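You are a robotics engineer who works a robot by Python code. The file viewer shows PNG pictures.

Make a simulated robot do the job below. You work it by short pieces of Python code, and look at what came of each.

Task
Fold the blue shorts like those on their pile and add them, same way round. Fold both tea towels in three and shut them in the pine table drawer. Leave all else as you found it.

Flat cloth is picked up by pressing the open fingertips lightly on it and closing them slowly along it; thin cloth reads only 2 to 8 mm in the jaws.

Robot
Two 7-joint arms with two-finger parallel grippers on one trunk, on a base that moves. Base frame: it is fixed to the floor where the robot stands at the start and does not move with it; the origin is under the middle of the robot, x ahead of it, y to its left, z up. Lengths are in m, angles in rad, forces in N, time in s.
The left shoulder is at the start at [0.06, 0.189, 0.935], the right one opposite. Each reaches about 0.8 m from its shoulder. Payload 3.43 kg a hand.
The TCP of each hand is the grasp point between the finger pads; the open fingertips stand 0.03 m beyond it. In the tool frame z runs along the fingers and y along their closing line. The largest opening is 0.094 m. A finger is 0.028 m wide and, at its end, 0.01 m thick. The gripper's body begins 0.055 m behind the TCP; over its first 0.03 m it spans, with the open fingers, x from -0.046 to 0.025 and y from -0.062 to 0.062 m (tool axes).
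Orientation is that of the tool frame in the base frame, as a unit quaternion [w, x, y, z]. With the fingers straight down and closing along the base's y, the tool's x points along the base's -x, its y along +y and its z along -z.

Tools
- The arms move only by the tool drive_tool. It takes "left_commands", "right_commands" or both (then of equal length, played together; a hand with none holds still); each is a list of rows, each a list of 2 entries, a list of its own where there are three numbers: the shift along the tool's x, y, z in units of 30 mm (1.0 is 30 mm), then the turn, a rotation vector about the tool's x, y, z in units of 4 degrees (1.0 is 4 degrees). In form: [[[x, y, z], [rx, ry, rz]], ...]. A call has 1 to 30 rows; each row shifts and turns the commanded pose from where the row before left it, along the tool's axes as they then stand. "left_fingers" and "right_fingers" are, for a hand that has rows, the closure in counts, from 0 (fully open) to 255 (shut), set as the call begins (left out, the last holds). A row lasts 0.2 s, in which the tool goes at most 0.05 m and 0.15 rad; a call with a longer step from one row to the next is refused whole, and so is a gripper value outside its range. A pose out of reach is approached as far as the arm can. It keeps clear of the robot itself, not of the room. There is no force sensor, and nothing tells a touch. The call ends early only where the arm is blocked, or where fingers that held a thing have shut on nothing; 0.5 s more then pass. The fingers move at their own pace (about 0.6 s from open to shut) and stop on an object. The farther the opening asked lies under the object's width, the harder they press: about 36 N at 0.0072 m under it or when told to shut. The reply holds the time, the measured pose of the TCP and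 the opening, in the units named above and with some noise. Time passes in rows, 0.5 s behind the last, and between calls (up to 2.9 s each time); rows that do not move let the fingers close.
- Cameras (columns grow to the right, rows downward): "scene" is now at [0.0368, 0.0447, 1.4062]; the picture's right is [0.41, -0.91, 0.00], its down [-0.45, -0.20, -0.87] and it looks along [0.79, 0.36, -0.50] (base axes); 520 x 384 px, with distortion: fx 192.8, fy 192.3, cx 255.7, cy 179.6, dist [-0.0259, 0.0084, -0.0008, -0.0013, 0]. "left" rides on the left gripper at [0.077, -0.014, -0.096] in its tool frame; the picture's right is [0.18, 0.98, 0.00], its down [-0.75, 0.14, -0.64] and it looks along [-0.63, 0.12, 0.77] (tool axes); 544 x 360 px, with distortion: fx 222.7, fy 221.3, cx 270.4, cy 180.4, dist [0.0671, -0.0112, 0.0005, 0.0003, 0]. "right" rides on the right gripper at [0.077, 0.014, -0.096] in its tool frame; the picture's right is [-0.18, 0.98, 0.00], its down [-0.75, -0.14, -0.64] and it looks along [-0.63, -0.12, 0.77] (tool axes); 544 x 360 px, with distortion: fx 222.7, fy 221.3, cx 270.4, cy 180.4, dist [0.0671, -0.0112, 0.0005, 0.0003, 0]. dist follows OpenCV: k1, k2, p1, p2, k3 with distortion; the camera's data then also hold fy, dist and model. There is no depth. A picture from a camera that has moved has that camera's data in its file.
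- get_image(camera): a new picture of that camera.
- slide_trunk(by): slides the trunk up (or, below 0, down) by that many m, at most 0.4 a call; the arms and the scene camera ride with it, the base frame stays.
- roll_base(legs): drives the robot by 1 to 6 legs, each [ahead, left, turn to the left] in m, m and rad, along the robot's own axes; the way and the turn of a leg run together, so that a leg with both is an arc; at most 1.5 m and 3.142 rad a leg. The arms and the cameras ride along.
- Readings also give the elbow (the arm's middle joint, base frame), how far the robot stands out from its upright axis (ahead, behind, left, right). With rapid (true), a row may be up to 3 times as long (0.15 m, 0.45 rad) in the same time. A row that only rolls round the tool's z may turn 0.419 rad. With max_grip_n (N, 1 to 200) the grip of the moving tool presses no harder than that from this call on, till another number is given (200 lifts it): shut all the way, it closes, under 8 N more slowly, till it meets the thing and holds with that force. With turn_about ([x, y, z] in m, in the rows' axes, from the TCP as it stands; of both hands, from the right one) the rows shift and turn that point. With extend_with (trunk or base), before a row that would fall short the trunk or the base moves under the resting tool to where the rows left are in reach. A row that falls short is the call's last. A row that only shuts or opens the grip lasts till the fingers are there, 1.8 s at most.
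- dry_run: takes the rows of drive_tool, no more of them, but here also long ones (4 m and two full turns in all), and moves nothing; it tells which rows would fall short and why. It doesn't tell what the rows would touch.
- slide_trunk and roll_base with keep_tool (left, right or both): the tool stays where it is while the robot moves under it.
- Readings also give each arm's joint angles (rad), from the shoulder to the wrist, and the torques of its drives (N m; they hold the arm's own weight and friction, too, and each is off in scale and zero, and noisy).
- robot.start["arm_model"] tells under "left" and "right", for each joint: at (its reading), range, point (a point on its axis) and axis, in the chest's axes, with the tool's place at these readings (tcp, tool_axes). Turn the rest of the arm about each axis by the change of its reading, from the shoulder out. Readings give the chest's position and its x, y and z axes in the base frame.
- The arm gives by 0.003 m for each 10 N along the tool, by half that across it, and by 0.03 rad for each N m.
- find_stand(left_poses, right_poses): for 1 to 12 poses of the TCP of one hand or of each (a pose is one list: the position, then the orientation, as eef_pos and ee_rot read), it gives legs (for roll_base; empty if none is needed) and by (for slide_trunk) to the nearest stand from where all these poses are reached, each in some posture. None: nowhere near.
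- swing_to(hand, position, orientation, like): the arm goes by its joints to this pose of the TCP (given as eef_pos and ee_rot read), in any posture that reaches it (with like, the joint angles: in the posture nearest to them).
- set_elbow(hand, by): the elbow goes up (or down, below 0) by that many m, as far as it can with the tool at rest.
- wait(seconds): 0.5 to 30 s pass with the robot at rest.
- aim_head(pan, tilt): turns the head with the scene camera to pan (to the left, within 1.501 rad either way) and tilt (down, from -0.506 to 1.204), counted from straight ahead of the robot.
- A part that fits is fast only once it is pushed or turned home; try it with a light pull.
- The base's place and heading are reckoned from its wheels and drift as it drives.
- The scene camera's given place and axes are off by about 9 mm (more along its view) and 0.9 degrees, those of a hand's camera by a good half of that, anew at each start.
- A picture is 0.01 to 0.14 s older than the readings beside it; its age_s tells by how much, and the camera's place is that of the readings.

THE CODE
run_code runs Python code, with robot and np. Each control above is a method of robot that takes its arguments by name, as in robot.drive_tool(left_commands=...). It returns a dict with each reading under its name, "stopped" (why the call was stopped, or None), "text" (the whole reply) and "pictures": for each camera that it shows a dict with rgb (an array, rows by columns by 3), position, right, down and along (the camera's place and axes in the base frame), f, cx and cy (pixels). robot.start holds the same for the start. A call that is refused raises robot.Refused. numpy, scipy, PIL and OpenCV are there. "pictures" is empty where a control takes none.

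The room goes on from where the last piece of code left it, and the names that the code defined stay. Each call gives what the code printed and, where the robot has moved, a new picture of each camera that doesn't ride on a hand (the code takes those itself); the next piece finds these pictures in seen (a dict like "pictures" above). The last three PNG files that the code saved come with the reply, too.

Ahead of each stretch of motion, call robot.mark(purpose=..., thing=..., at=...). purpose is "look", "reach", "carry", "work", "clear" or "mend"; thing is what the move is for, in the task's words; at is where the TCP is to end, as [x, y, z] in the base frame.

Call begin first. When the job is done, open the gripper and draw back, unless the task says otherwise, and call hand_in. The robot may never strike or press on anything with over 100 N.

Request:
begin()

```text
The code runs in /workdir/runs/start0.
time: 0.0
left_eef_pos: [0.4017, 0.4366, 0.8695]
left_ee_rot: [0.0, -0.003, 1.0, 0.0]
left_finger_gap: 0.094
left_joint angles: [0.627, 0.466, 0.031, 1.674, 0.0, 0.969, -0.623]
left_joint torques: [0.75, -12.29, -7.18, -4.45, 0.04, -0.2, 0.26]
left_elbow: [0.2038, 0.2929, 1.2001]
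right_eef_pos: [0.3516, 0.0192, 0.8686]
right_ee_rot: [0.003, -0.003, 1.0, 0.003]
right_finger_gap: 0.094
right_joint angles: [-0.618, 0.168, 0.271, 1.829, 0.002, 0.867, 0.613]
right_joint torques: [0.05, -10.84, -8.04, -5.02, 0.03, -0.08, -0.06]
right_elbow: [0.1619, -0.1159, 1.221]
trunk travel left (down, up): [-0.507, 0.483]
robot x, y, heading: [0.0016, 0.0046, 0.001]
stands out: [0.46, 0.23, 0.5, 0.28]
chest position: [0.001, 0.0011, 0.9349]
chest axes: [[1.0, 0.0, -0.0012], [0.0, 1.0, -0.0012], [0.0012, 0.0012, 1.0]]
head pan, tilt: [0.424, 0.517]
at 0 s; pictures: scene
```

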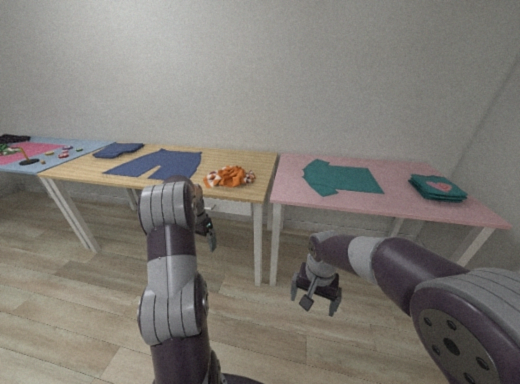

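```python
import numpy as np, cv2, os
from PIL import Image
print(robot.start.keys())
for k,v in robot.start.items():
    if k not in ('pictures',): print(k, ':', v)
p=robot.start['pictures']['scene']
print({k:v for k,v in p.items() if k!='rgb'})
print([m for m in dir(robot) if not m.startswith('_')])
im=Image.fromarray(p['rgb']).resize((1560,1152),Image.LANCZOS); im.save('s.png')
```

```text
dict_keys(['stopped', 'text', 'time', 'left_eef_pos', 'left_ee_rot', 'left_finger_gap', 'left_joint angles', 'left_joint torques', 'left_elbow', 'right_eef_pos', 'right_ee_rot', 'right_finger_gap', 'right_joint angles', 'right_joint torques', 'right_elbow', 'trunk travel left (down, up)', 'robot x, y, heading', 'stands out', 'chest position', 'chest axes', 'head pan, tilt', 'pictures', 'arm_model'])
stopped : None
text : time: 0.0
left_eef_pos: [0.4017, 0.4366, 0.8695]
left_ee_rot: [0.0, -0.003, 1.0, 0.0]
left_finger_gap: 0.094
left_joint angles: [0.627, 0.466, 0.031, 1.674, 0.0, 0.969, -0.623]
left_joint torques: [0.75, -12.29, -7.18, -4.45, 0.04, -0.2, 0.26]
left_elbow: [0.2038, 0.2929, 1.2001]
right_eef_pos: [0.3516, 0.0192, 0.8686]
right_ee_rot: [0.003, -0.003, 1.0, 0.003]
right_finger_gap: 0.094
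right_joint angles: [-0.618, 0.168, 0.271, 1.829, 0.002, 0.867, 0.613]
right_joint torques: [0.05, -10.84, -8.04, -5.02, 0.03, -0.08, -0.06]
right_elbow: [0.1619, -0.1159, 1.221]
trunk travel left (down, up): [-0.507, 0.483]
robot x, y, heading: [0.0016, 0.0046, 0.001]
stands out: [0.46, 0.23, 0.5, 0.28]
chest position: [0.001, 0.0011, 0.9349]
chest axes: [[1.0, 0.0, -0.0012], [0.0, 1.0, -0.0012], [0.0012, 0.0012, 1.0]]
head pan, tilt: [0.424, 0.517]
time : 0.0
left_eef_pos : [0.4017, 0.4366, 0.8695]
left_ee_rot : [0.0, -0.003, 1.0, 0.0]
left_finger_gap : 0.094
left_joint angles : [0.627, 0.466, 0.031, 1.674, 0.0, 0.969, -0.623]
left_joint torques : [0.75, -12.29, -7.18, -4.45, 0.04, -0.2, 0.26]
left_elbow : [0.2038, 0.2929, 1.2001]
right_eef_pos : [0.3516, 0.0192, 0.8686]
right_ee_rot : [0.003, -0.003, 1.0, 0.003]
right_finger_gap : 0.094
right_joint angles : [-0.618, 0.168, 0.271, 1.829, 0.002, 0.867, 0.613]
right_joint torques : [0.05, -10.84, -8.04, -5.02, 0.03, -0.08, -0.06]
right_elbow : [0.1619, -0.1159, 1.221]
trunk travel left (down, up) : [-0.507, 0.483]
robot x, y, heading : [0.0016, 0.0046, 0.001]
stands out : [0.46, 0.23, 0.5, 0.28]
chest position : [0.001, 0.0011, 0.9349]
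chest axes : [[1.0, 0.0, -0.0012], [0.0, 1.0, -0.0012], [0.0012, 0.0012, 1.0]]
head pan, tilt : [0.424, 0.517]
arm_model : {'left': {'at': [0.62675, 0.46653, 0.03089, 1.67412, 0.0007, 0.96848, -0.62238], 'range': [[-2.25147, 2.25147], [-0.31416, 2.70526], [-0.45379, 1.65806], [0.03491, 2.56563], [-2.86234, 2.86234], [-2.00713, 0.95993], [-3.00197, 3.00197]], 'point': [[0.059, 0.1878, -0.0993], [0.0589, 0.1877, 0.0007], [0.1165, 0.2294, 0.1426], [0.2024, 0.2916, 0.2658], [0.2761, 0.345, 0.2456], [0.3991, 0.4341, 0.1419], [0.3993, 0.4342, 0.0719]], 'axis': [[-0.0012, -0.0012, 1.0], [-0.5866, 0.8099, 0.0003], [-0.5866, 0.8099, 0.0003], [-0.5866, 0.8099, 0.0003], [-0.6688, -0.4846, 0.5638], [-0.5869, 0.8097, -0.0002], [-0.0028, -0.0017, 1.0]], 'slides': [False, False, False, False, False, False, False], 'tcp': [0.3997, 0.4345, -0.0631], 'tool_axes': [[-1.0, -0.0048, -0.0028], [-0.0048, 1.0, 0.0017], [0.0028, 0.0017, -1.0]]}, 'right': {'at': [-0.61785, 0.16755, 0.26983, 1.82911, 0.00157, 0.86708, 0.61226], 'range': [[-2.25147, 2.25147], [-0.31416, 2.70526], [-0.45379, 1.65806], [0.03491, 2.56563], [-2.86234, 2.86234], [-2.00713, 0.95993], [-3.00197, 3.00197]], 'point': [[0.059, -0.1898, -0.0998], [0.0589, -0.19, 0.0002], [0.0803, -0.1748, 0.1568], [0.1605, -0.1178, 0.2861], [0.2328, -0.0664, 0.2574], [0.3481, 0.0155, 0.1398], [0.3486, 0.016, 0.0698]], 'axis': [[0.0012, 0.0012, -1.0], [-0.5792, 0.8152, 0.0003], [-0.5792, 0.8152, 0.0003], [-0.5792, 0.8152, 0.0003], [0.6265, 0.4454, -0.6396], [-0.5784, 0.8157, 0.0015], [0.0071, 0.0068, -1.0]], 'slides': [False, False, False, False, False, False, False], 'tcp': [0.3495, 0.0169, -0.0652], 'tool_axes': [[-1.0, -0.0046, -0.0071], [-0.0046, 1.0, 0.0068], [0.0071, 0.0068, -1.0]]}}
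{'position': array([0.0368, 0.0447, 1.4062]), 'right': array([ 4.121e-01, -9.111e-01,  6.000e-04]), 'down': array([-0.4512, -0.2046, -0.8687]), 'along': array([ 0.7916,  0.3577, -0.4954]), 'f': 192.8, 'cx': 255.7, 'cy': 179.6, 'fy': 192.3, 'dist': array([-0.0259,  0.0084, -0.0008, -0.0013,  0.    ]), 'model': 'radial', 'age_s': 0.103}
['Refused', 'start']
at 0 s; pictures: s.png
```

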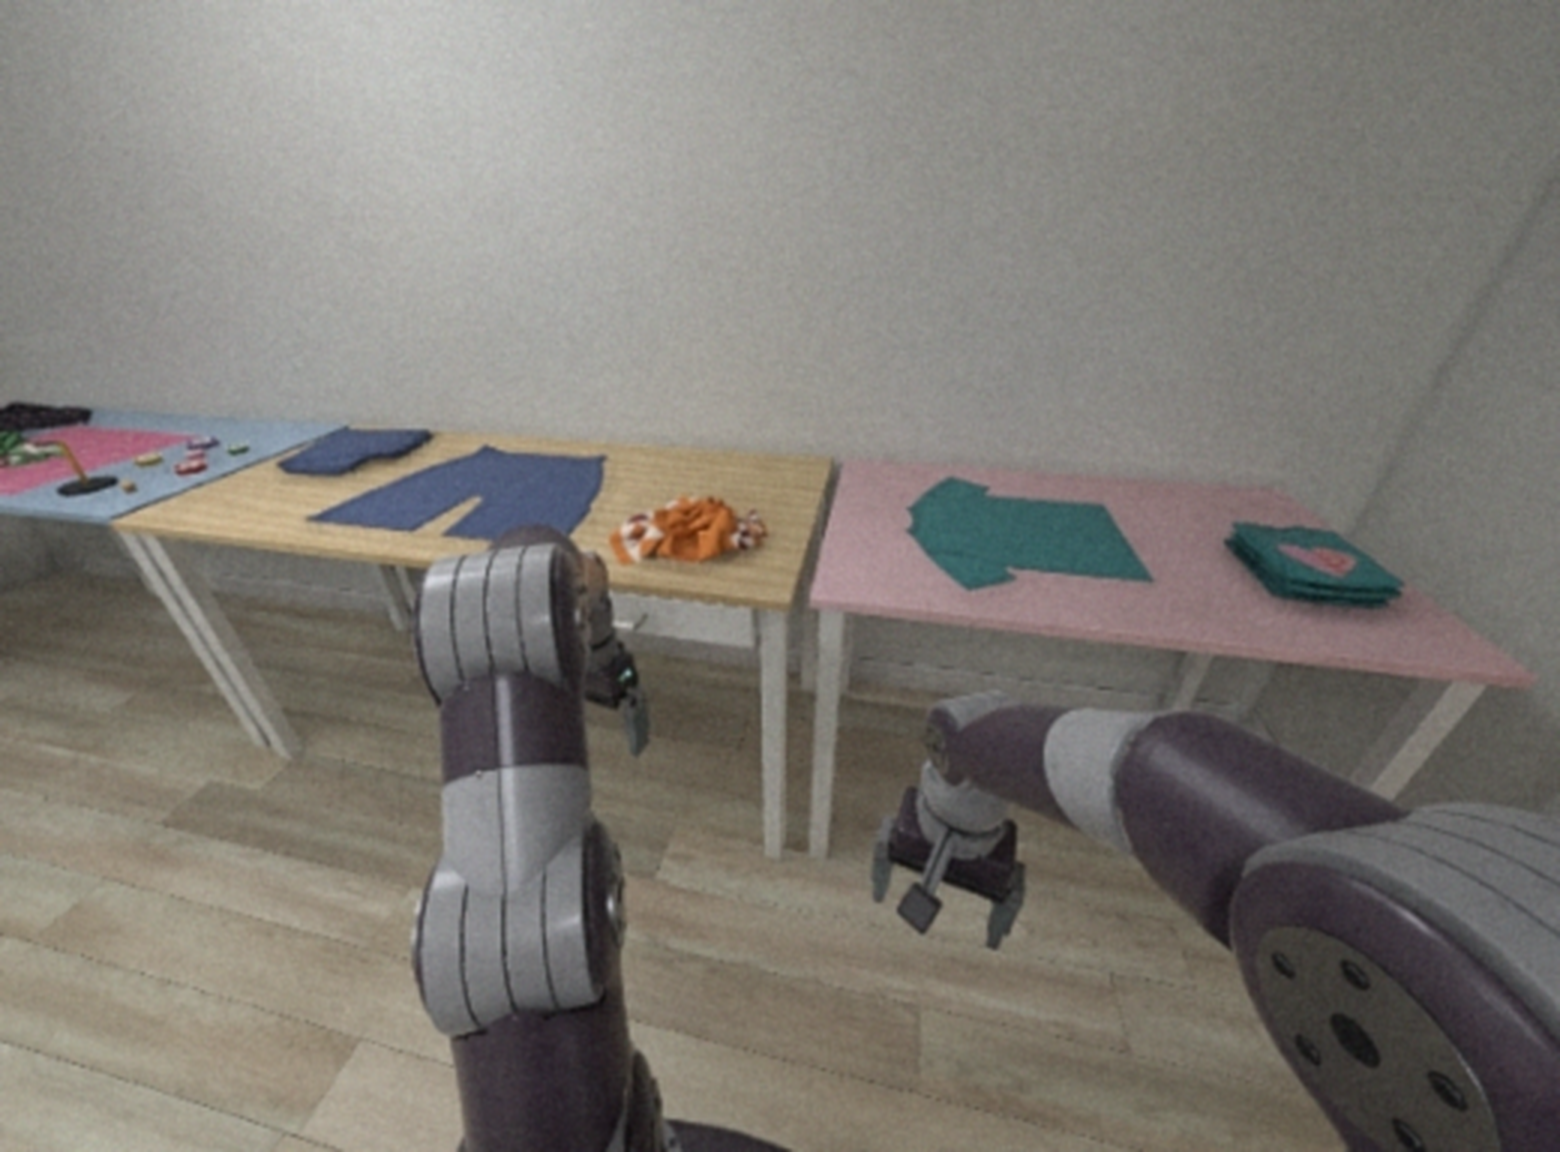

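```python
from scipy.spatial.transform import Rotation as Rot
def camK(p):
    return np.array([[p['f'],0,p['cx']],[0,p.get('fy',p['f']),p['cy']],[0,0,1.]]), np.array(p.get('dist',np.zeros(5)),float)
def camR(p):
    R=np.stack([p['right'],p['down'],p['along']],1).astype(float)
    u,s,vt=np.linalg.svd(R); return u@vt
def ray(p,uv):
    K,d=camK(p); uv=np.atleast_2d(np.array(uv,float))
    n=cv2.undistortPointsIter(uv.reshape(-1,1,2),K,d,None,None,(3,50,1e-9)).reshape(-1,2)
    v=np.c_[n,np.ones(len(n))]@camR(p).T
    return v/np.linalg.norm(v,axis=1,keepdims=True)
def hit(p,uv,z):
    v=ray(p,uv); o=np.array(p['position']); t=(z-o[2])/v[:,2]
    return o+v*t[:,None]
def proj(p,P):
    K,d=camK(p); P=np.atleast_2d(np.array(P,float))
    c=(P-np.array(p['position']))@camR(p)
    uv,_=cv2.projectPoints(c.reshape(-1,1,3),np.zeros(3),np.zeros(3),K,d)
    return uv.reshape(-1,2)
def snap(cam,n=6):
    ps=[robot.get_image(camera=cam)['pictures'][cam] for i in range(n)]
    p=dict(ps[-1]); p['rgb']=np.mean([q['rgb'].astype(float) for q in ps],0).round().astype(np.uint8)
    for k in ('position','right','down','along'): p[k]=np.mean([q[k] for q in ps],0)
    return p
def crop(p,box=None,s=4,name='c.png',grid=20,gamma=1.0):
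    im=p['rgb']
    if box is None: box=(0,0,im.shape[1],im.shape[0])
    x0,y0,x1,y1=box
    c=im[y0:y1,x0:x1]
    c=(255*(c/255.)**gamma).astype(np.uint8)
    c=cv2.resize(c,None,fx=s,fy=s,interpolation=cv2.INTER_CUBIC)
    if grid:
        for x in range((x0//grid+1)*grid,x1,grid):
            X=int((x-x0+.5)*s); cv2.line(c,(X,0),(X,8),(255,255,0),1); cv2.putText(c,str(x),(X-12,20),0,0.4,(255,255,0),1)
        for y in range((y0//grid+1)*grid,y1,grid):
            Y=int((y-y0+.5)*s); cv2.line(c,(0,Y),(8,Y),(255,255,0),1); cv2.putText(c,str(y),(10,Y+4),0,0.4,(255,255,0),1)
    Image.fromarray(c).save(name)
np.set_printoptions(precision=4,suppress=True,linewidth=160)
r=robot.get_image(camera='scene'); print(r.keys()); print(r['text'])
p0=snap('scene',8)
crop(p0,(20,120,290,300),5,'a.png')
foot=hit(p0,[[775/3,858/3],[820/3,858/3],[290/3,757/3]],0); print(foot)
for z in (0.7,0.74,0.78):
    print(z,hit(p0,[[790/3,604/3],[112/3,522/3],[835/3,458/3],[345/3,426/3]],z))
```

```text
dict_keys(['stopped', 'text', 'taken', 'pictures'])
taken
[[0.8196 0.3755 0.    ]
 [0.8657 0.2728 0.    ]
 [0.5007 1.808  0.    ]]
0.7 [[0.9372 0.3997 0.7   ]
 [0.5322 2.1594 0.7   ]
 [1.7443 0.5727 0.7   ]
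 [1.2919 2.3698 0.7   ]]
0.74 [[0.8862 0.3796 0.74  ]
 [0.5041 2.0396 0.74  ]
 [1.6476 0.5428 0.74  ]
 [1.2208 2.2381 0.74  ]]
0.78 [[0.8352 0.3595 0.78  ]
 [0.4761 1.9199 0.78  ]
 [1.5509 0.5128 0.78  ]
 [1.1497 2.1064 0.78  ]]
at 0 s; pictures: a.png
```

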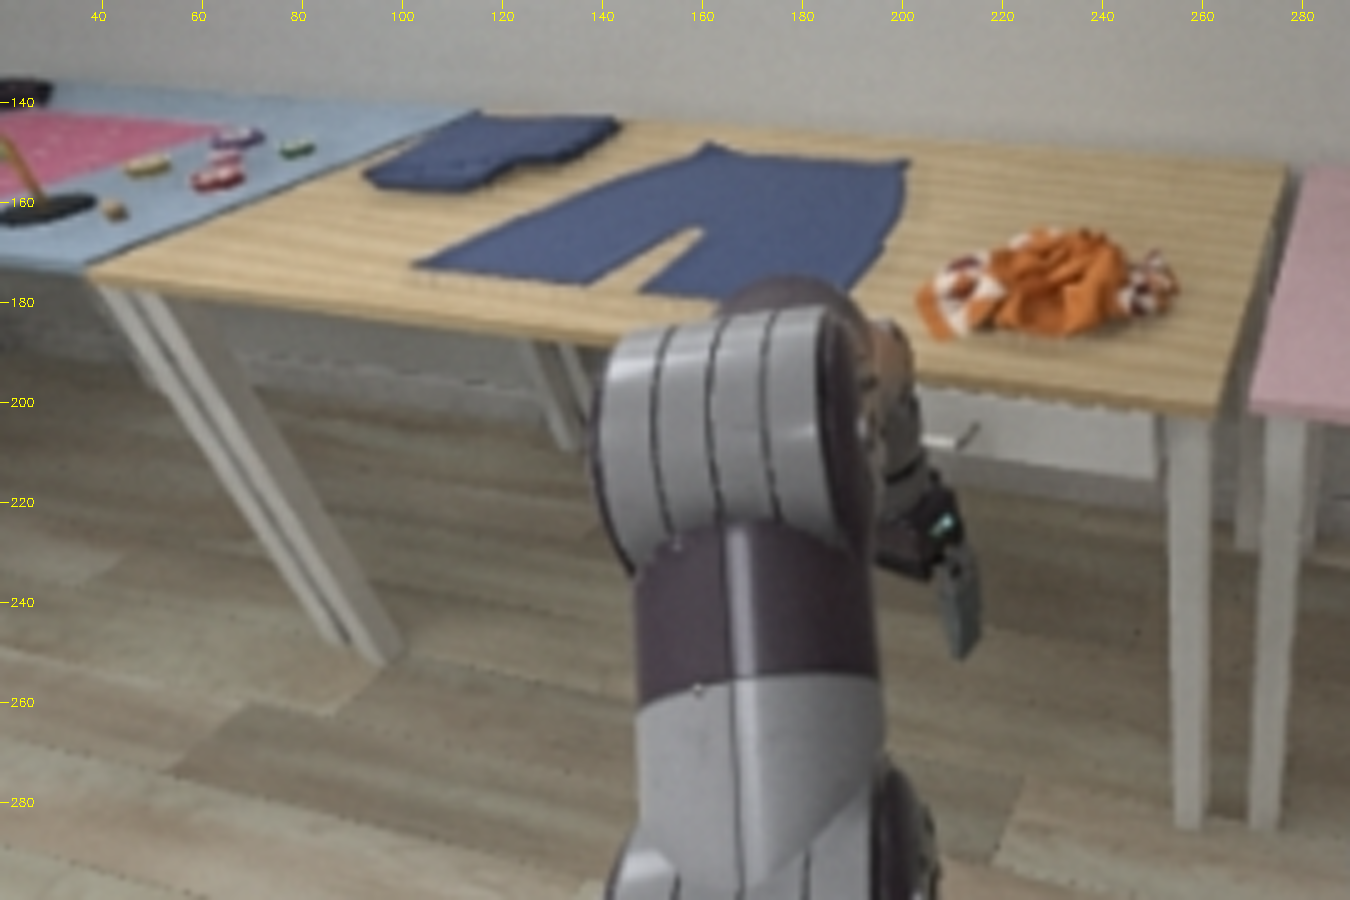

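```python
def c5(x,y): return [20+x/5-.5,120+y/5-.5]
pts={'FR':c5(1215,405),'FL':c5(88,268),'BR':c5(1287,163),'BL':c5(480,112),
'wL':c5(708,143),'wR':c5(912,160),'hemLo':c5(410,265),'hemLi':c5(585,286),'crotch':c5(700,228),'hemRi':c5(637,290),
'pile1':c5(478,114),'pile2':c5(622,126),'pile3':c5(365,176),'pile4':c5(465,190),'t1':c5(920,300),'t2':c5(1178,290),'t3':c5(1060,335)}
for z in (0.78,0.80):
    H={k:hit(p0,v,z)[0] for k,v in pts.items()}
    e=H['FL']-H['FR']; e/=np.linalg.norm(e); n=np.array([e[1],-e[0],0])
    print(z,'heading',np.arctan2(n[1],n[0]),H['FR'])
    for k,v in H.items(): print(k,v,np.round([(v-H['FR'])@n,(v-H['FR'])@e],3))
# leg top vs foot
for zz in (0.74,0.76,0.78,0.8): print(zz,proj(p0,[0.8196,0.3755,zz]))
pl=snap('left',4); pr=snap('right',4)
Image.fromarray(np.vstack([pl['rgb'],pr['rgb']])).resize((1088,1440)).save('h.png')
```

```text
0.78 heading 0.22405798643925381 [0.8405 0.3667 0.78  ]
FR [0.8405 0.3667 0.78  ] [0. 0.]
FL [0.4822 1.9392 0.78  ] [0.    1.613]
BR [1.5584 0.5285 0.78  ] [ 0.736 -0.002]
BL [1.1538 2.1048 0.78  ] [0.692 1.625]
wL [1.2128 1.5357 0.78  ] [0.623 1.057]
wR [1.2985 1.1359 0.78  ] [0.617 0.648]
hemLo [0.6783 1.5315 0.78  ] [0.101 1.172]
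hemLi [0.7396 1.2478 0.78  ] [0.097 0.882]
crotch [0.9384 1.2527 0.78  ] [0.292 0.842]
hemRi [0.7612 1.1735 0.78  ] [0.102 0.804]
pile1 [1.1441 2.0962 0.78  ] [0.68  1.619]
pile2 [1.213  1.7648 0.78  ] [0.674 1.28 ]
pile3 [0.8515 1.9506 0.78  ] [0.363 1.542]
pile4 [0.8839 1.7301 0.78  ] [0.345 1.32 ]
t1 [0.8969 0.8094 0.78  ] [0.153 0.419]
t2 [1.0616 0.5122 0.78  ] [0.248 0.093]
t3 [0.8972 0.5973 0.78  ] [0.107 0.212]
0.8 heading 0.22405798643925373 [0.8149 0.3564 0.8   ]
FR [0.8149 0.3564 0.8   ] [0. 0.]
FL [0.4679 1.8787 0.8   ] [0.    1.561]
BR [1.5098 0.5131 0.8   ] [ 0.712 -0.002]
BL [1.1182 2.039  0.8   ] [0.67  1.573]
wL [1.1752 1.4881 0.8   ] [0.603 1.023]
wR [1.2582 1.1011 0.8   ] [0.598 0.628]
hemLo [0.6578 1.484  0.8   ] [0.097 1.134]
hemLi [0.7172 1.2094 0.8   ] [0.094 0.853]
crotch [0.9096 1.2141 0.8   ] [0.283 0.815]
hemRi [0.738  1.1374 0.8   ] [0.099 0.779]
pile1 [1.1087 2.0306 0.8   ] [0.659 1.567]
pile2 [1.1754 1.7099 0.8   ] [0.652 1.24 ]
pile3 [0.8255 1.8897 0.8   ] [0.351 1.493]
pile4 [0.8569 1.6763 0.8   ] [0.334 1.278]
t1 [0.8695 0.785  0.8   ] [0.148 0.406]
t2 [1.0289 0.4973 0.8   ] [0.24 0.09]
t3 [0.8698 0.5796 0.8   ] [0.103 0.205]
0.74 [[259.4449 207.9918]]
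0.76 [[259.4837 205.1071]]
0.78 [[259.5231 202.1666]]
0.8 [[259.5631 199.169 ]]
at 0 s; pictures: h.png
```

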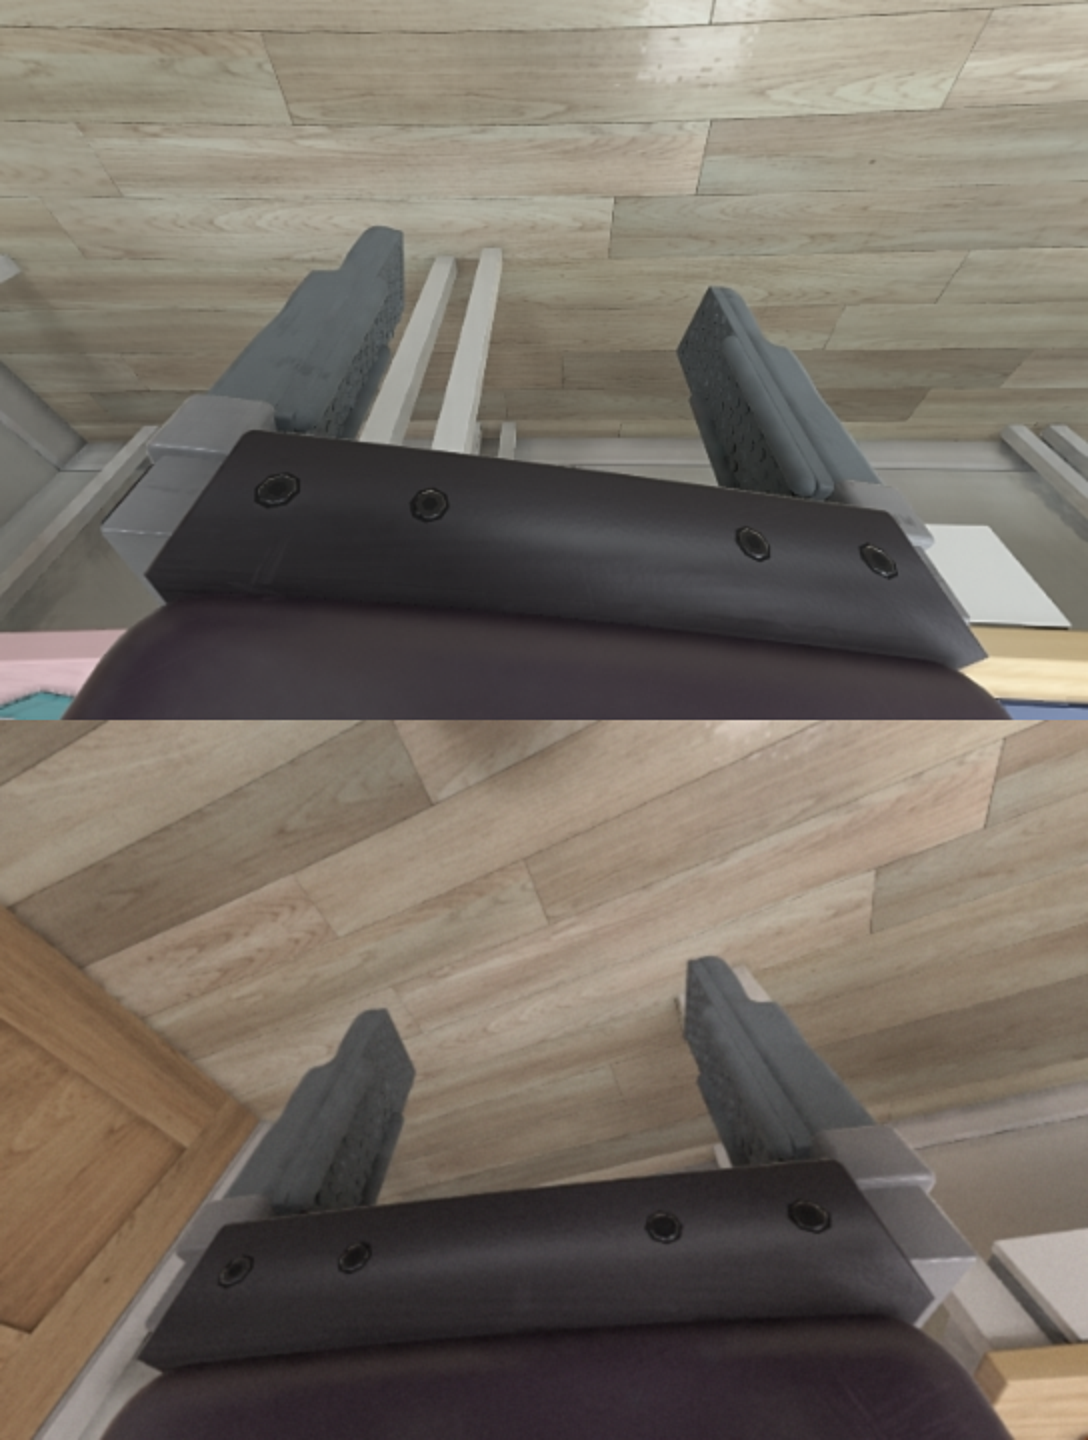

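```python
robot.mark(purpose='look',thing='blue shorts and the way to them',at=[0.40,0.44,1.09])
r=robot.slide_trunk(by=0.22)
r=robot.aim_head(pan=1.2,tilt=0.65); print(r['text'])
p1=snap('scene',8); crop(p1,None,3,'a.png',grid=40)
```

```text
time: 4.7
left_eef_pos: [0.4019, 0.4366, 1.0891]
left_ee_rot: [0.0, -0.003, 1.0, -0.001]
left_finger_gap: 0.094
left_joint angles: [0.627, 0.469, 0.023, 1.677, 0.002, 0.97, -0.623]
left_joint torques: [0.75, -12.67, -7.1, -4.57, 0.01, -0.17, 0.26]
left_elbow: [0.204, 0.293, 1.4201]
right_eef_pos: [0.3519, 0.0192, 1.0888]
right_ee_rot: [0.002, -0.003, 1.0, 0.002]
right_finger_gap: 0.094
right_joint angles: [-0.618, 0.166, 0.271, 1.826, 0.002, 0.871, 0.613]
right_joint torques: [-0.06, -10.86, -8.28, -4.97, 0.05, -0.07, -0.06]
right_elbow: [0.1621, -0.1172, 1.4408]
trunk travel left (down, up): [-0.727, 0.263]
robot x, y, heading: [0.0016, 0.0046, 0.001]
stands out: [0.46, 0.23, 0.5, 0.28]
chest position: [0.0013, 0.0014, 1.1544]
chest axes: [[1.0, 0.0, -0.0012], [0.0, 1.0, -0.0012], [0.0012, 0.0012, 1.0]]
head pan, tilt: [1.201, 0.648]
at 5 s; pictures: scene, a.png
```

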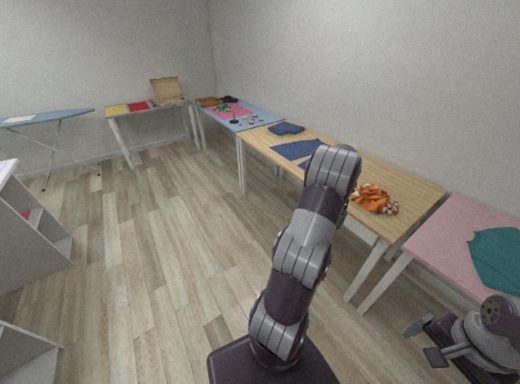

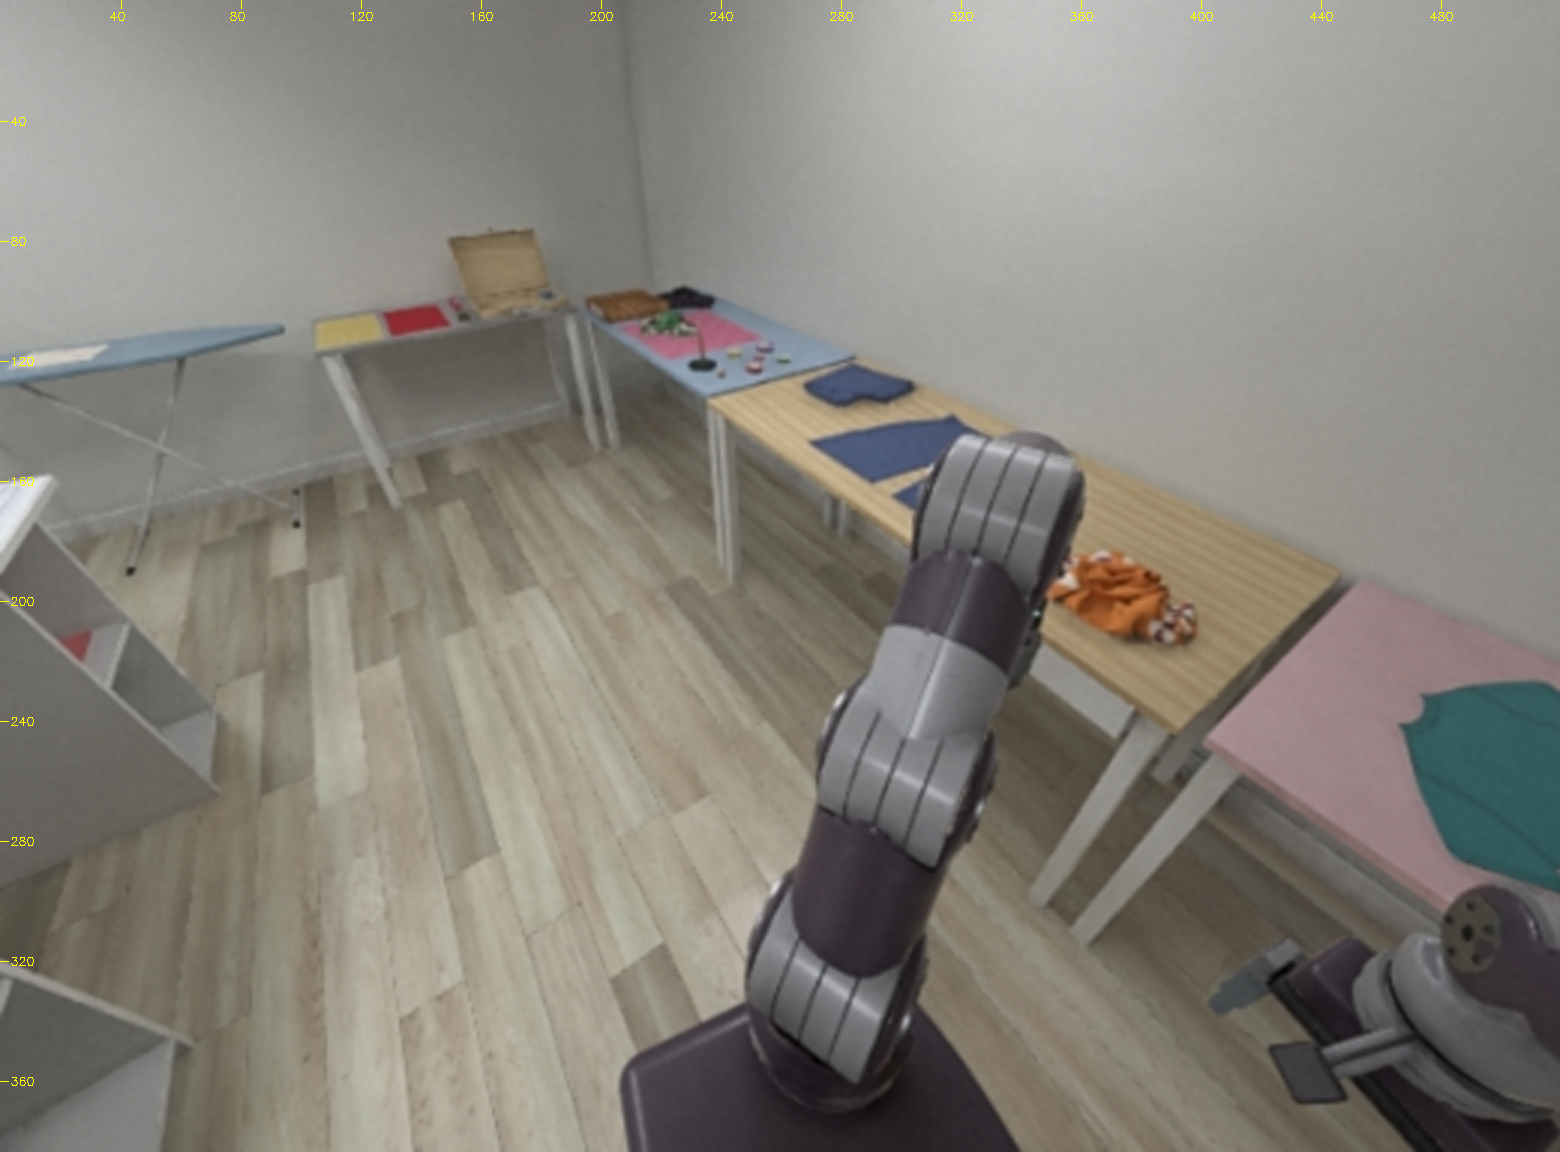

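```python
def tri(ps,uvs):
    A=np.zeros((3,3));b=np.zeros(3)
    for p,uv in zip(ps,uvs):
        v=ray(p,uv)[0];M=np.eye(3)-np.outer(v,v);A+=M;b+=M@np.array(p['position'])
    X=np.linalg.solve(A,b)
    return X,[np.linalg.norm(proj(p,X)[0]-uv) for p,uv in zip(ps,uvs)]
c3=lambda x,y:[x/3-.5,y/3-.5]
print(p1['position'])
print(tri([p0,p1],[pts['FR'],c3(1180,727)]))
print(tri([p0,p1],[pts['FL'],c3(708,401)]))
print(tri([p0,p1],[pts['BR'],c3(1341,572)]))
print(hit(p1,[c3(1043,908),c3(1085,946),c3(733,584)],0))
for z in (0.78,0.8): print(hit(p1,[c3(1180,727),c3(708,401),c3(1341,572),c3(857,357)],z))
print('chest',hit(p1,[c3(622,1080),c3(915,1015),c3(1020,1150)],1.1544-0.1))
AM=robot.start['arm_model']
def fk(side,q,full=False):
    m=AM[side]; R=np.eye(3); t=np.zeros(3); Ps=[];Ax=[]
    for i in range(7):
        a=np.array(m['axis'][i]);a=a/np.linalg.norm(a);pt=np.array(m['point'][i])
        Ps.append(R@pt+t);Ax.append(R@a)
        Ri=Rot.from_rotvec(a*(q[i]-m['at'][i])).as_matrix()
        t=t+R@(pt-Ri@pt); R=R@Ri
    P=R@np.array(m['tcp'])+t; Rt=R@np.array(m['tool_axes']).T
    return (P,Rt,np.array(Ps),np.array(Ax)) if full else (P,Rt)
print(fk('left',r['left_joint angles'],True))
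print(fk('left',np.zeros(7),True))
```

```text
[-0.0223  0.0941  1.6127]
(array([0.8479, 0.3765, 0.7695]), [np.float64(1.209767308296361), np.float64(1.6324733287964521)])
(array([0.4854, 1.9835, 0.764 ]), [np.float64(1.3333809338302478), np.float64(0.6710813107809701)])
(array([1.5123, 0.5211, 0.796 ]), [np.float64(0.8442568355422206), np.float64(1.4835734885187277)])
[[0.8344 0.3855 0.    ]
 [0.8701 0.2812 0.    ]
 [0.4955 1.8447 0.    ]]
[[0.8316 0.3777 0.78  ]
 [0.4681 1.9451 0.78  ]
 [1.5361 0.5349 0.78  ]
 [1.164  2.1483 0.78  ]]
[[0.8111 0.3708 0.8   ]
 [0.4563 1.9007 0.8   ]
 [1.4987 0.5243 0.8   ]
 [1.1355 2.0989 0.8   ]]
chest [[-0.0882  0.216   1.0544]
 [ 0.1291  0.1717  1.0544]
 [ 0.1552  0.083   1.0544]]
(array([ 0.3999,  0.4345, -0.0621]), array([[-1.    , -0.0052,  0.0043],
       [-0.0052,  1.    ,  0.0014],
       [-0.0043,  0.0014, -1.    ]]), array([[ 0.059 ,  0.1878, -0.0993],
       [ 0.0589,  0.1877,  0.0007],
       [ 0.1168,  0.2296,  0.1424],
       [ 0.2021,  0.2914,  0.2662],
       [ 0.2758,  0.3449,  0.2462],
       [ 0.399 ,  0.4342,  0.1429],
       [ 0.3993,  0.4343,  0.0729]]), array([[-0.0012, -0.0012,  1.    ],
       [-0.5868,  0.8097,  0.0003],
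       [-0.5868,  0.8097,  0.0003],
       [-0.5868,  0.8097,  0.0003],
       [-0.6698, -0.4856,  0.5617],
       [-0.5877,  0.8091, -0.0013],
       [-0.0043, -0.0014,  1.    ]]))
(array([0.0579, 0.1868, 0.7937]), array([[ 1.    , -0.0002, -0.0012],
       [ 0.0002,  1.    , -0.0013],
       [ 0.0012,  0.0013,  1.    ]]), array([[ 0.059 ,  0.1878, -0.0993],
       [ 0.0589,  0.1877,  0.0007],
       [ 0.0587,  0.1875,  0.1594],
       [ 0.0932,  0.1873,  0.3183],
       [ 0.0584,  0.1872,  0.4048],
       [ 0.0582,  0.187 ,  0.5887],
       [ 0.0581,  0.1869,  0.6587]]), array([[-0.0012, -0.0012,  1.    ],
       [-0.0001,  1.    ,  0.0012],
       [-0.0001,  1.    ,  0.0012],
       [-0.0001,  1.    ,  0.0012],
       [ 0.0013,  0.0012, -1.    ],
       [-0.0002,  1.    ,  0.0012],
       [ 0.0012,  0.0013, -1.    ]]))
at 5 s; pictures: none, as the robot has not moved
```

```python
from scipy.spatial.transform import Slerp
from scipy.optimize import least_squares
S={'r':r}
def upd(r):
    if 'left_eef_pos' in r: S['r']=r
    if r.get('stopped'): print('STOPPED:',r['stopped'])
    return r
def q2R(q): return Rot.from_quat([q[1],q[2],q[3],q[0]]).as_matrix()
def R2q(R):
    q=Rot.from_matrix(R).as_quat(); return [float(q[3]),float(q[0]),float(q[1]),float(q[2])]
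def pose(side): return np.array(S['r'][side+'_eef_pos'],float),q2R(S['r'][side+'_ee_rot'])
def Rz(a): return Rot.from_rotvec([0,0,a]).as_matrix()
TH=0.224; O=np.array([0.835,0.373,0.]); ZT=0.775
def W(p): return O+Rz(TH)@np.array(p,float)          # table frame (n,e,z) -> base frame
def T(P): return (np.array(P,float)-O)@Rz(TH)
RD=np.diag([-1.,1,-1])
def ori(yaw=0,tilt=0,tdir=0):
    # yaw (deg, table frame) of the hand; fingers lean by tilt (deg) toward azimuth tdir (deg, table frame)
    a=np.radians(tdir); ax=np.array([np.sin(a),-np.cos(a),0])
    return Rz(TH)@Rot.from_rotvec(ax*np.radians(tilt)).as_matrix()@Rz(np.radians(yaw))@RD
def path(start,wps,v=0.04,w=0.12,n=None,blend=0.35,ease=True):
    Ps=[np.array(start[0],float)]+[np.array(a[0],float) for a in wps]; Rs=[start[1]]
    for a in wps: Rs.append(a[1] if a[1] is not None else Rs[-1])
    d=[max(np.linalg.norm(Ps[i+1]-Ps[i])/v,Rot.from_matrix(Rs[i].T@Rs[i+1]).magnitude()/w,1e-3) for i in range(len(wps))]
    s=np.r_[0,np.cumsum(d)]; L=s[-1]
    if n is None: n=int(np.ceil(L+(1.6 if ease else 0)))
    n=max(n,1)
    if ease and n>=4:
        vv=np.ones(n); vv[0]=vv[-1]=0.45; vv[1]=vv[-2]=0.85
    else: vv=np.ones(n)
    u=np.clip(np.cumsum(vv)/vv.sum()*L,0,L)
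    sl=Slerp(s,Rot.from_matrix(np.array(Rs))); Ps=np.array(Ps)
    f=lambda t:np.array([np.interp(t,s,Ps[:,k]) for k in range(3)])
    out=[]
    for t in u:
        h=min(blend*2,t,L-t)
        P=np.mean([f(t+k*h) for k in (-1,-.5,0,.5,1)],0)
        out.append((P,sl(t).as_matrix()))
    return out
def rows(start,poses):
    P,R=start; out=[]
    for P2,R2 in poses:
        out.append([[float(x) for x in R.T@(P2-P)/0.03],[float(x) for x in np.degrees(Rot.from_matrix(R.T@R2).as_rotvec())/4]])
        P,R=P2,R2
    return out
def show():
    r=S['r']
    for s in ('left','right'):
        P,R=pose(s); print(s,'T',T(P),'z',(Rz(TH).T@R)[:,2].round(2),'y',(Rz(TH).T@R)[:,1].round(2),'gap',r[s+'_finger_gap'],'q',r[s+'_joint angles'],'tq',r[s+'_joint torques'])
    b=r['robot x, y, heading']; print('t',r['time'],'base T',T([b[0],b[1],0])[:2],'hd',round(b[2]-TH,3),'chest z',r['chest position'][2],'out',r['stands out'])
def go(L=None,R=None,lf=None,rf=None,dry=False,**kw):
    n=max(len(L or []),len(R or [])); a={}
    for s,ps,f in (('left',L,lf),('right',R,rf)):
        if ps:
            ps=list(ps)+[ps[-1]]*(n-len(ps)); a[s+'_commands']=rows(pose(s),ps)
            if f is not None and not dry: a[s+'_fingers']=int(f)
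    if dry:
        r=robot.dry_run(**a); print(r['text']); return r
    for i in range(0,n,30):
        b={k:(v[i:i+30] if k.endswith('commands') else v) for k,v in a.items()}
        r=upd(robot.drive_tool(**b,**kw))
        if r.get('stopped'): print(r['text'][:600]); break
    return r
def both(wl,wr,**k):
    n=max(len(path(pose('left'),wl,**k)),len(path(pose('right'),wr,**k)))
    return path(pose('left'),wl,n=n,**k),path(pose('right'),wr,n=n,**k)
def leg_to(n,e,hd=0.,frm=None):
    b=frm if frm is not None else S['r']['robot x, y, heading']; G=W([n,e,0]); d=Rz(b[2]).T@(G-np.array([b[0],b[1],0])); th=TH+hd-b[2]
    if abs(th)<1e-6: return [float(d[0]),float(d[1]),0.]
    V=np.array([[np.sin(th),-(1-np.cos(th))],[1-np.cos(th),np.sin(th)]])/th
    u=np.linalg.solve(V,d[:2]); return [float(u[0]),float(u[1]),float(th)]
def ik(side,P,R,base,cz,q0=None):
    # base=(n,e,hd) in the table frame; P,R in the base frame
    Rc=Rz(TH+base[2]); pc=W([base[0],base[1],cz]); Pt=Rc.T@(P-pc); Rt=Rc.T@R
    lo,hi=np.array(AM[side]['range']).T
    if q0 is None: q0=np.array([0,0.7,0.3,1.2,0,0.6,0.])
    q0=np.clip(q0,lo+1e-3,hi-1e-3)
    def f(q):
        p,rr=fk(side,q); return np.r_[p-Pt,0.3*Rot.from_matrix(rr@Rt.T).as_rotvec(),1e-3*(q-q0)]
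    s=least_squares(f,q0,bounds=(lo,hi),max_nfev=60); e=f(s.x)
    return s.x,np.linalg.norm(e[:3]),np.linalg.norm(e[3:6])/0.3
print(leg_to(-0.42,0.98))
for cz in (0.95,1.05,1.15):
  for tilt in (0,20,35,50):
    xs=[x for x in np.arange(0.2,0.9,0.02) if max(ik('left',W([x,0.189,ZT+0.03]),ori(0,tilt,0),(0,0,0),cz)[1:])<0.003]
    print(cz,tilt,(round(min(xs),2),round(max(xs),2)) if xs else None)
P,R=pose('right'); go(R=path((P,R),[([0.40,-0.2,1.09],None),([0.33,-0.50,1.09],R)]),dry=True)
```

```text
[0.3437655267650086, 1.2021822243293128, 0.223]
0.95 0 (np.float64(0.22), np.float64(0.56))
0.95 20 (np.float64(0.28), np.float64(0.7))
0.95 35 (np.float64(0.3), np.float64(0.76))
0.95 50 (np.float64(0.32), np.float64(0.8))
1.05 0 (np.float64(0.2), np.float64(0.6))
1.05 20 (np.float64(0.2), np.float64(0.72))
1.05 35 (np.float64(0.2), np.float64(0.76))
1.05 50 (np.float64(0.2), np.float64(0.8))
1.15 0 (np.float64(0.2), np.float64(0.62))
1.15 20 (np.float64(0.2), np.float64(0.7))
1.15 35 (np.float64(0.2), np.float64(0.74))
1.15 50 (np.float64(0.2), np.float64(0.76))
every row is in reach
at 5 s; pictures: scene
```

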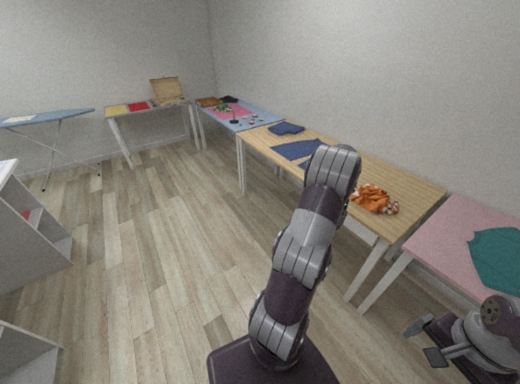

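```python
robot.mark(purpose='reach',thing='blue shorts',at=[float(x) for x in W([0.02,1.44,1.09])])
r=upd(robot.roll_base(legs=[leg_to(-0.38,1.0)]))
r=upd(robot.aim_head(pan=0.0,tilt=0.95)); show()
p2=snap('scene',8); crop(p2,None,3,'a.png',grid=40); print(p2['position'],T(p2['position']))
```

```text
left T [0.0227 1.4238 1.0895] z [-0. -0. -1.] y [-0.  1. -0.] gap 0.094 q [0.627, 0.471, 0.023, 1.677, 0.002, 0.972, -0.623] tq [0.87, -12.24, -7.19, -4.46, 0.05, -0.19, 0.25]
right T [-0.0284  1.0061  1.0887] z [ 0.  0. -1.] y [-0.  1.  0.] gap 0.094 q [-0.618, 0.166, 0.271, 1.826, 0.002, 0.873, 0.613] tq [-0.09, -10.72, -8.28, -5.18, 0.06, -0.06, -0.08]
t 13.0 base T [-0.3802  0.9893] hd 0.002 chest z 1.1543 out [0.46, 0.25, 0.5, 0.28]
[0.2676 1.2588 1.5847] [-0.3565  0.9897  1.5847]
at 13 s; pictures: scene, a.png
```

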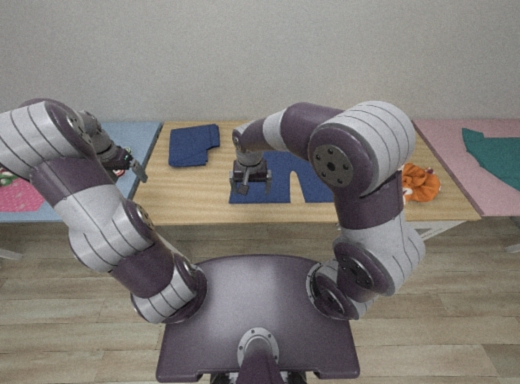

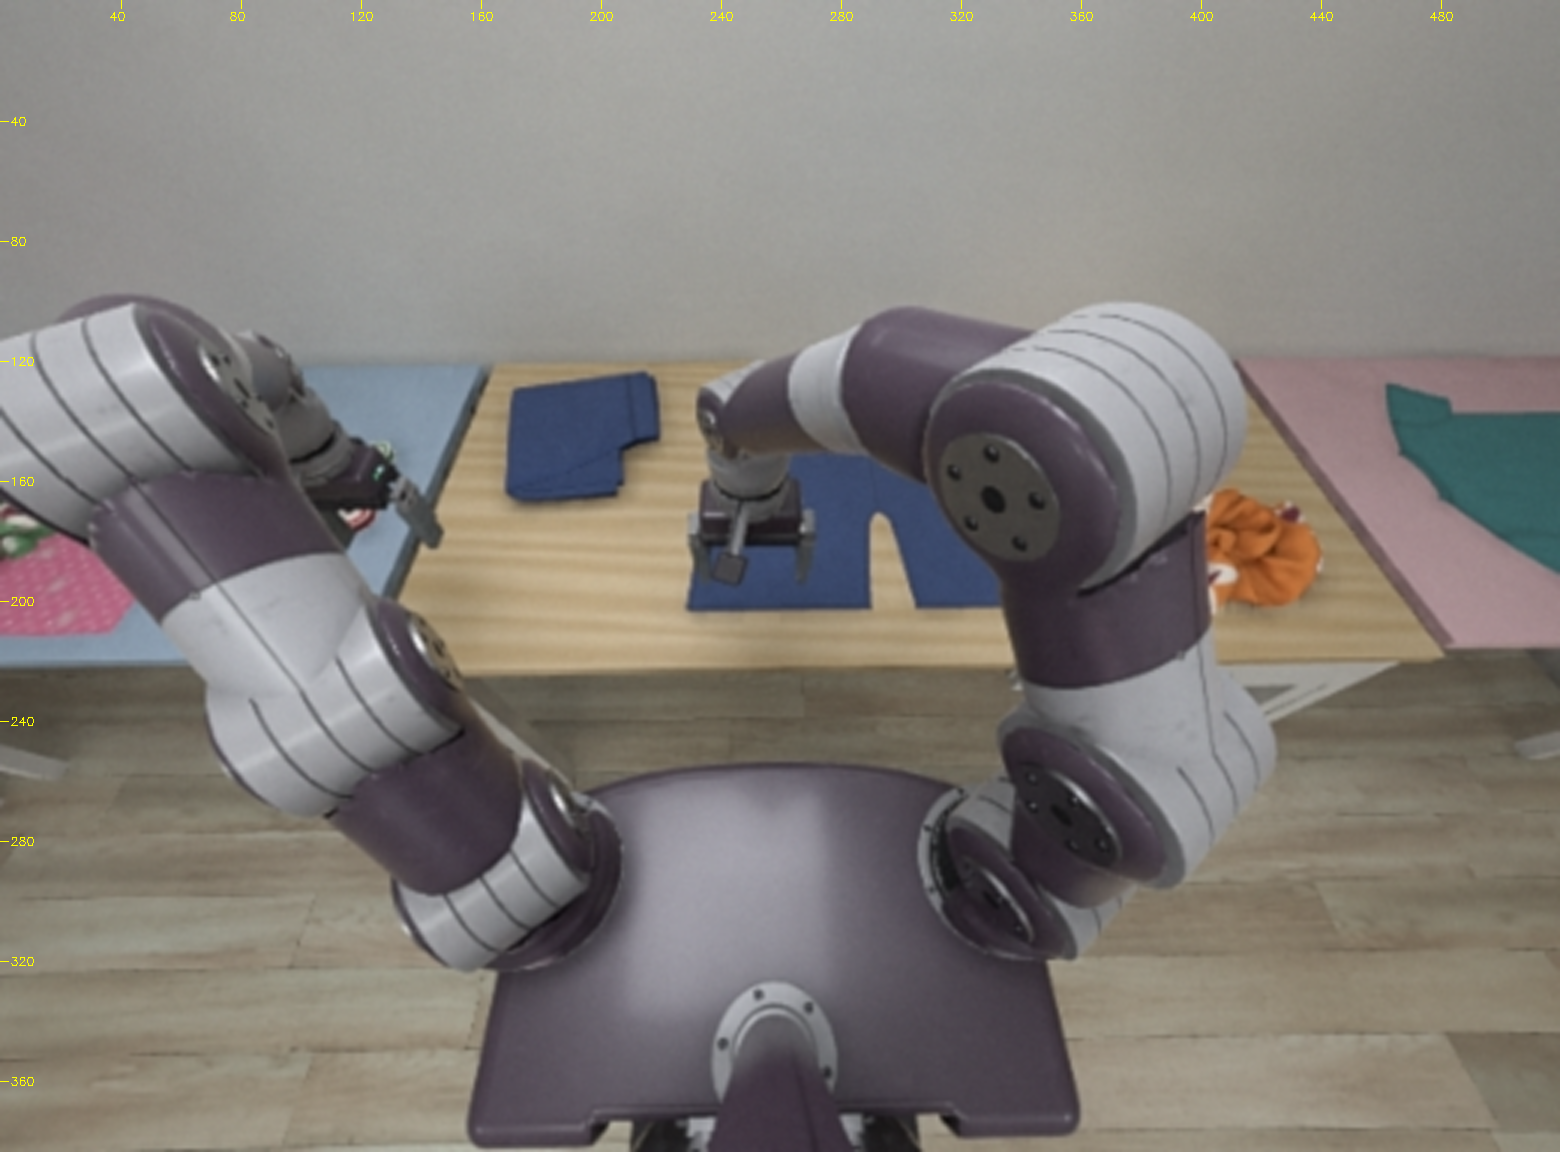

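```python
p2=snap('scene',16)
crop(p2,(155,110,235,180),14,'a.png',grid=10,gamma=0.7)
pl=snap('left',4); pr=snap('right',4)
Image.fromarray(np.vstack([pl['rgb'][::-1,::-1],pr['rgb'][::-1,::-1]])).resize((1088,1440),Image.LANCZOS).save('h.png')
def ortho(p,z,nr=(-0.1,0.8),er=(-0.1,1.7),res=0.0015,name='o.png',gamma=1.,grid=0.1,marks=()):
    ns=np.arange(nr[1],nr[0],-res); es=np.arange(er[1],er[0],-res)
    E,N=np.meshgrid(es,ns); Pt=np.stack([N,E,np.full_like(N,z)],-1).reshape(-1,3)
    P=Pt@Rz(TH).T+O
    c=(P-np.array(p['position']))@camR(p); K,d=camK(p)
    x=c[:,0]/c[:,2];y=c[:,1]/c[:,2];r2=x*x+y*y;k=1+d[0]*r2+d[1]*r2*r2
    u=K[0,0]*(x*k+2*d[2]*x*y+d[3]*(r2+2*x*x))+K[0,2]; v=K[1,1]*(y*k+d[2]*(r2+2*y*y)+2*d[3]*x*y)+K[1,2]
    bad=(c[:,2]<0.01)|(r2>3.5); u[bad]=-10
    im=cv2.remap(p['rgb'],u.reshape(N.shape).astype(np.float32),v.reshape(N.shape).astype(np.float32),cv2.INTER_CUBIC)
    im=(255*(im/255.)**gamma).astype(np.uint8); raw=im.copy()
    if grid:
        ov=im.copy()
        for n in np.arange(np.ceil(nr[0]/grid)*grid,nr[1],grid):
            Y=int(round((nr[1]-n)/res)); cv2.line(ov,(0,Y),(im.shape[1],Y),(255,255,255),1); cv2.putText(im,'%.2f'%n,(2,Y-2),0,0.45,(255,0,0),1);cv2.putText(ov,'%.2f'%n,(2,Y-2),0,0.45,(255,0,0),1)
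        for e in np.arange(np.ceil(er[0]/grid)*grid,er[1],grid):
            X=int(round((er[1]-e)/res)); cv2.line(ov,(X,0),(X,im.shape[0]),(255,255,255),1); cv2.putText(im,'%.2f'%e,(X+2,12),0,0.45,(255,0,0),1);cv2.putText(ov,'%.2f'%e,(X+2,12),0,0.45,(255,0,0),1)
        im=cv2.addWeighted(im,0.75,ov,0.25,0)
    for m in marks: cv2.circle(im,(int((er[1]-m[1])/res),int((nr[1]-m[0])/res)),4,(0,255,0),1)
    if name: Image.fromarray(im).save(name)
    return raw
_=ortho(p2,ZT)
print(T(hit(p2,[c3(780,763)],1.054)[0])-T(S['r']['chest position']),T(hit(p2,[c3(780,1110)],1.054)[0])-T(S['r']['chest position']))
```

```text
[ 0.1581 -0.0106 -0.1003] [-0.0681 -0.0079 -0.1003]
at 13 s; pictures: a.png, h.png, o.png
```

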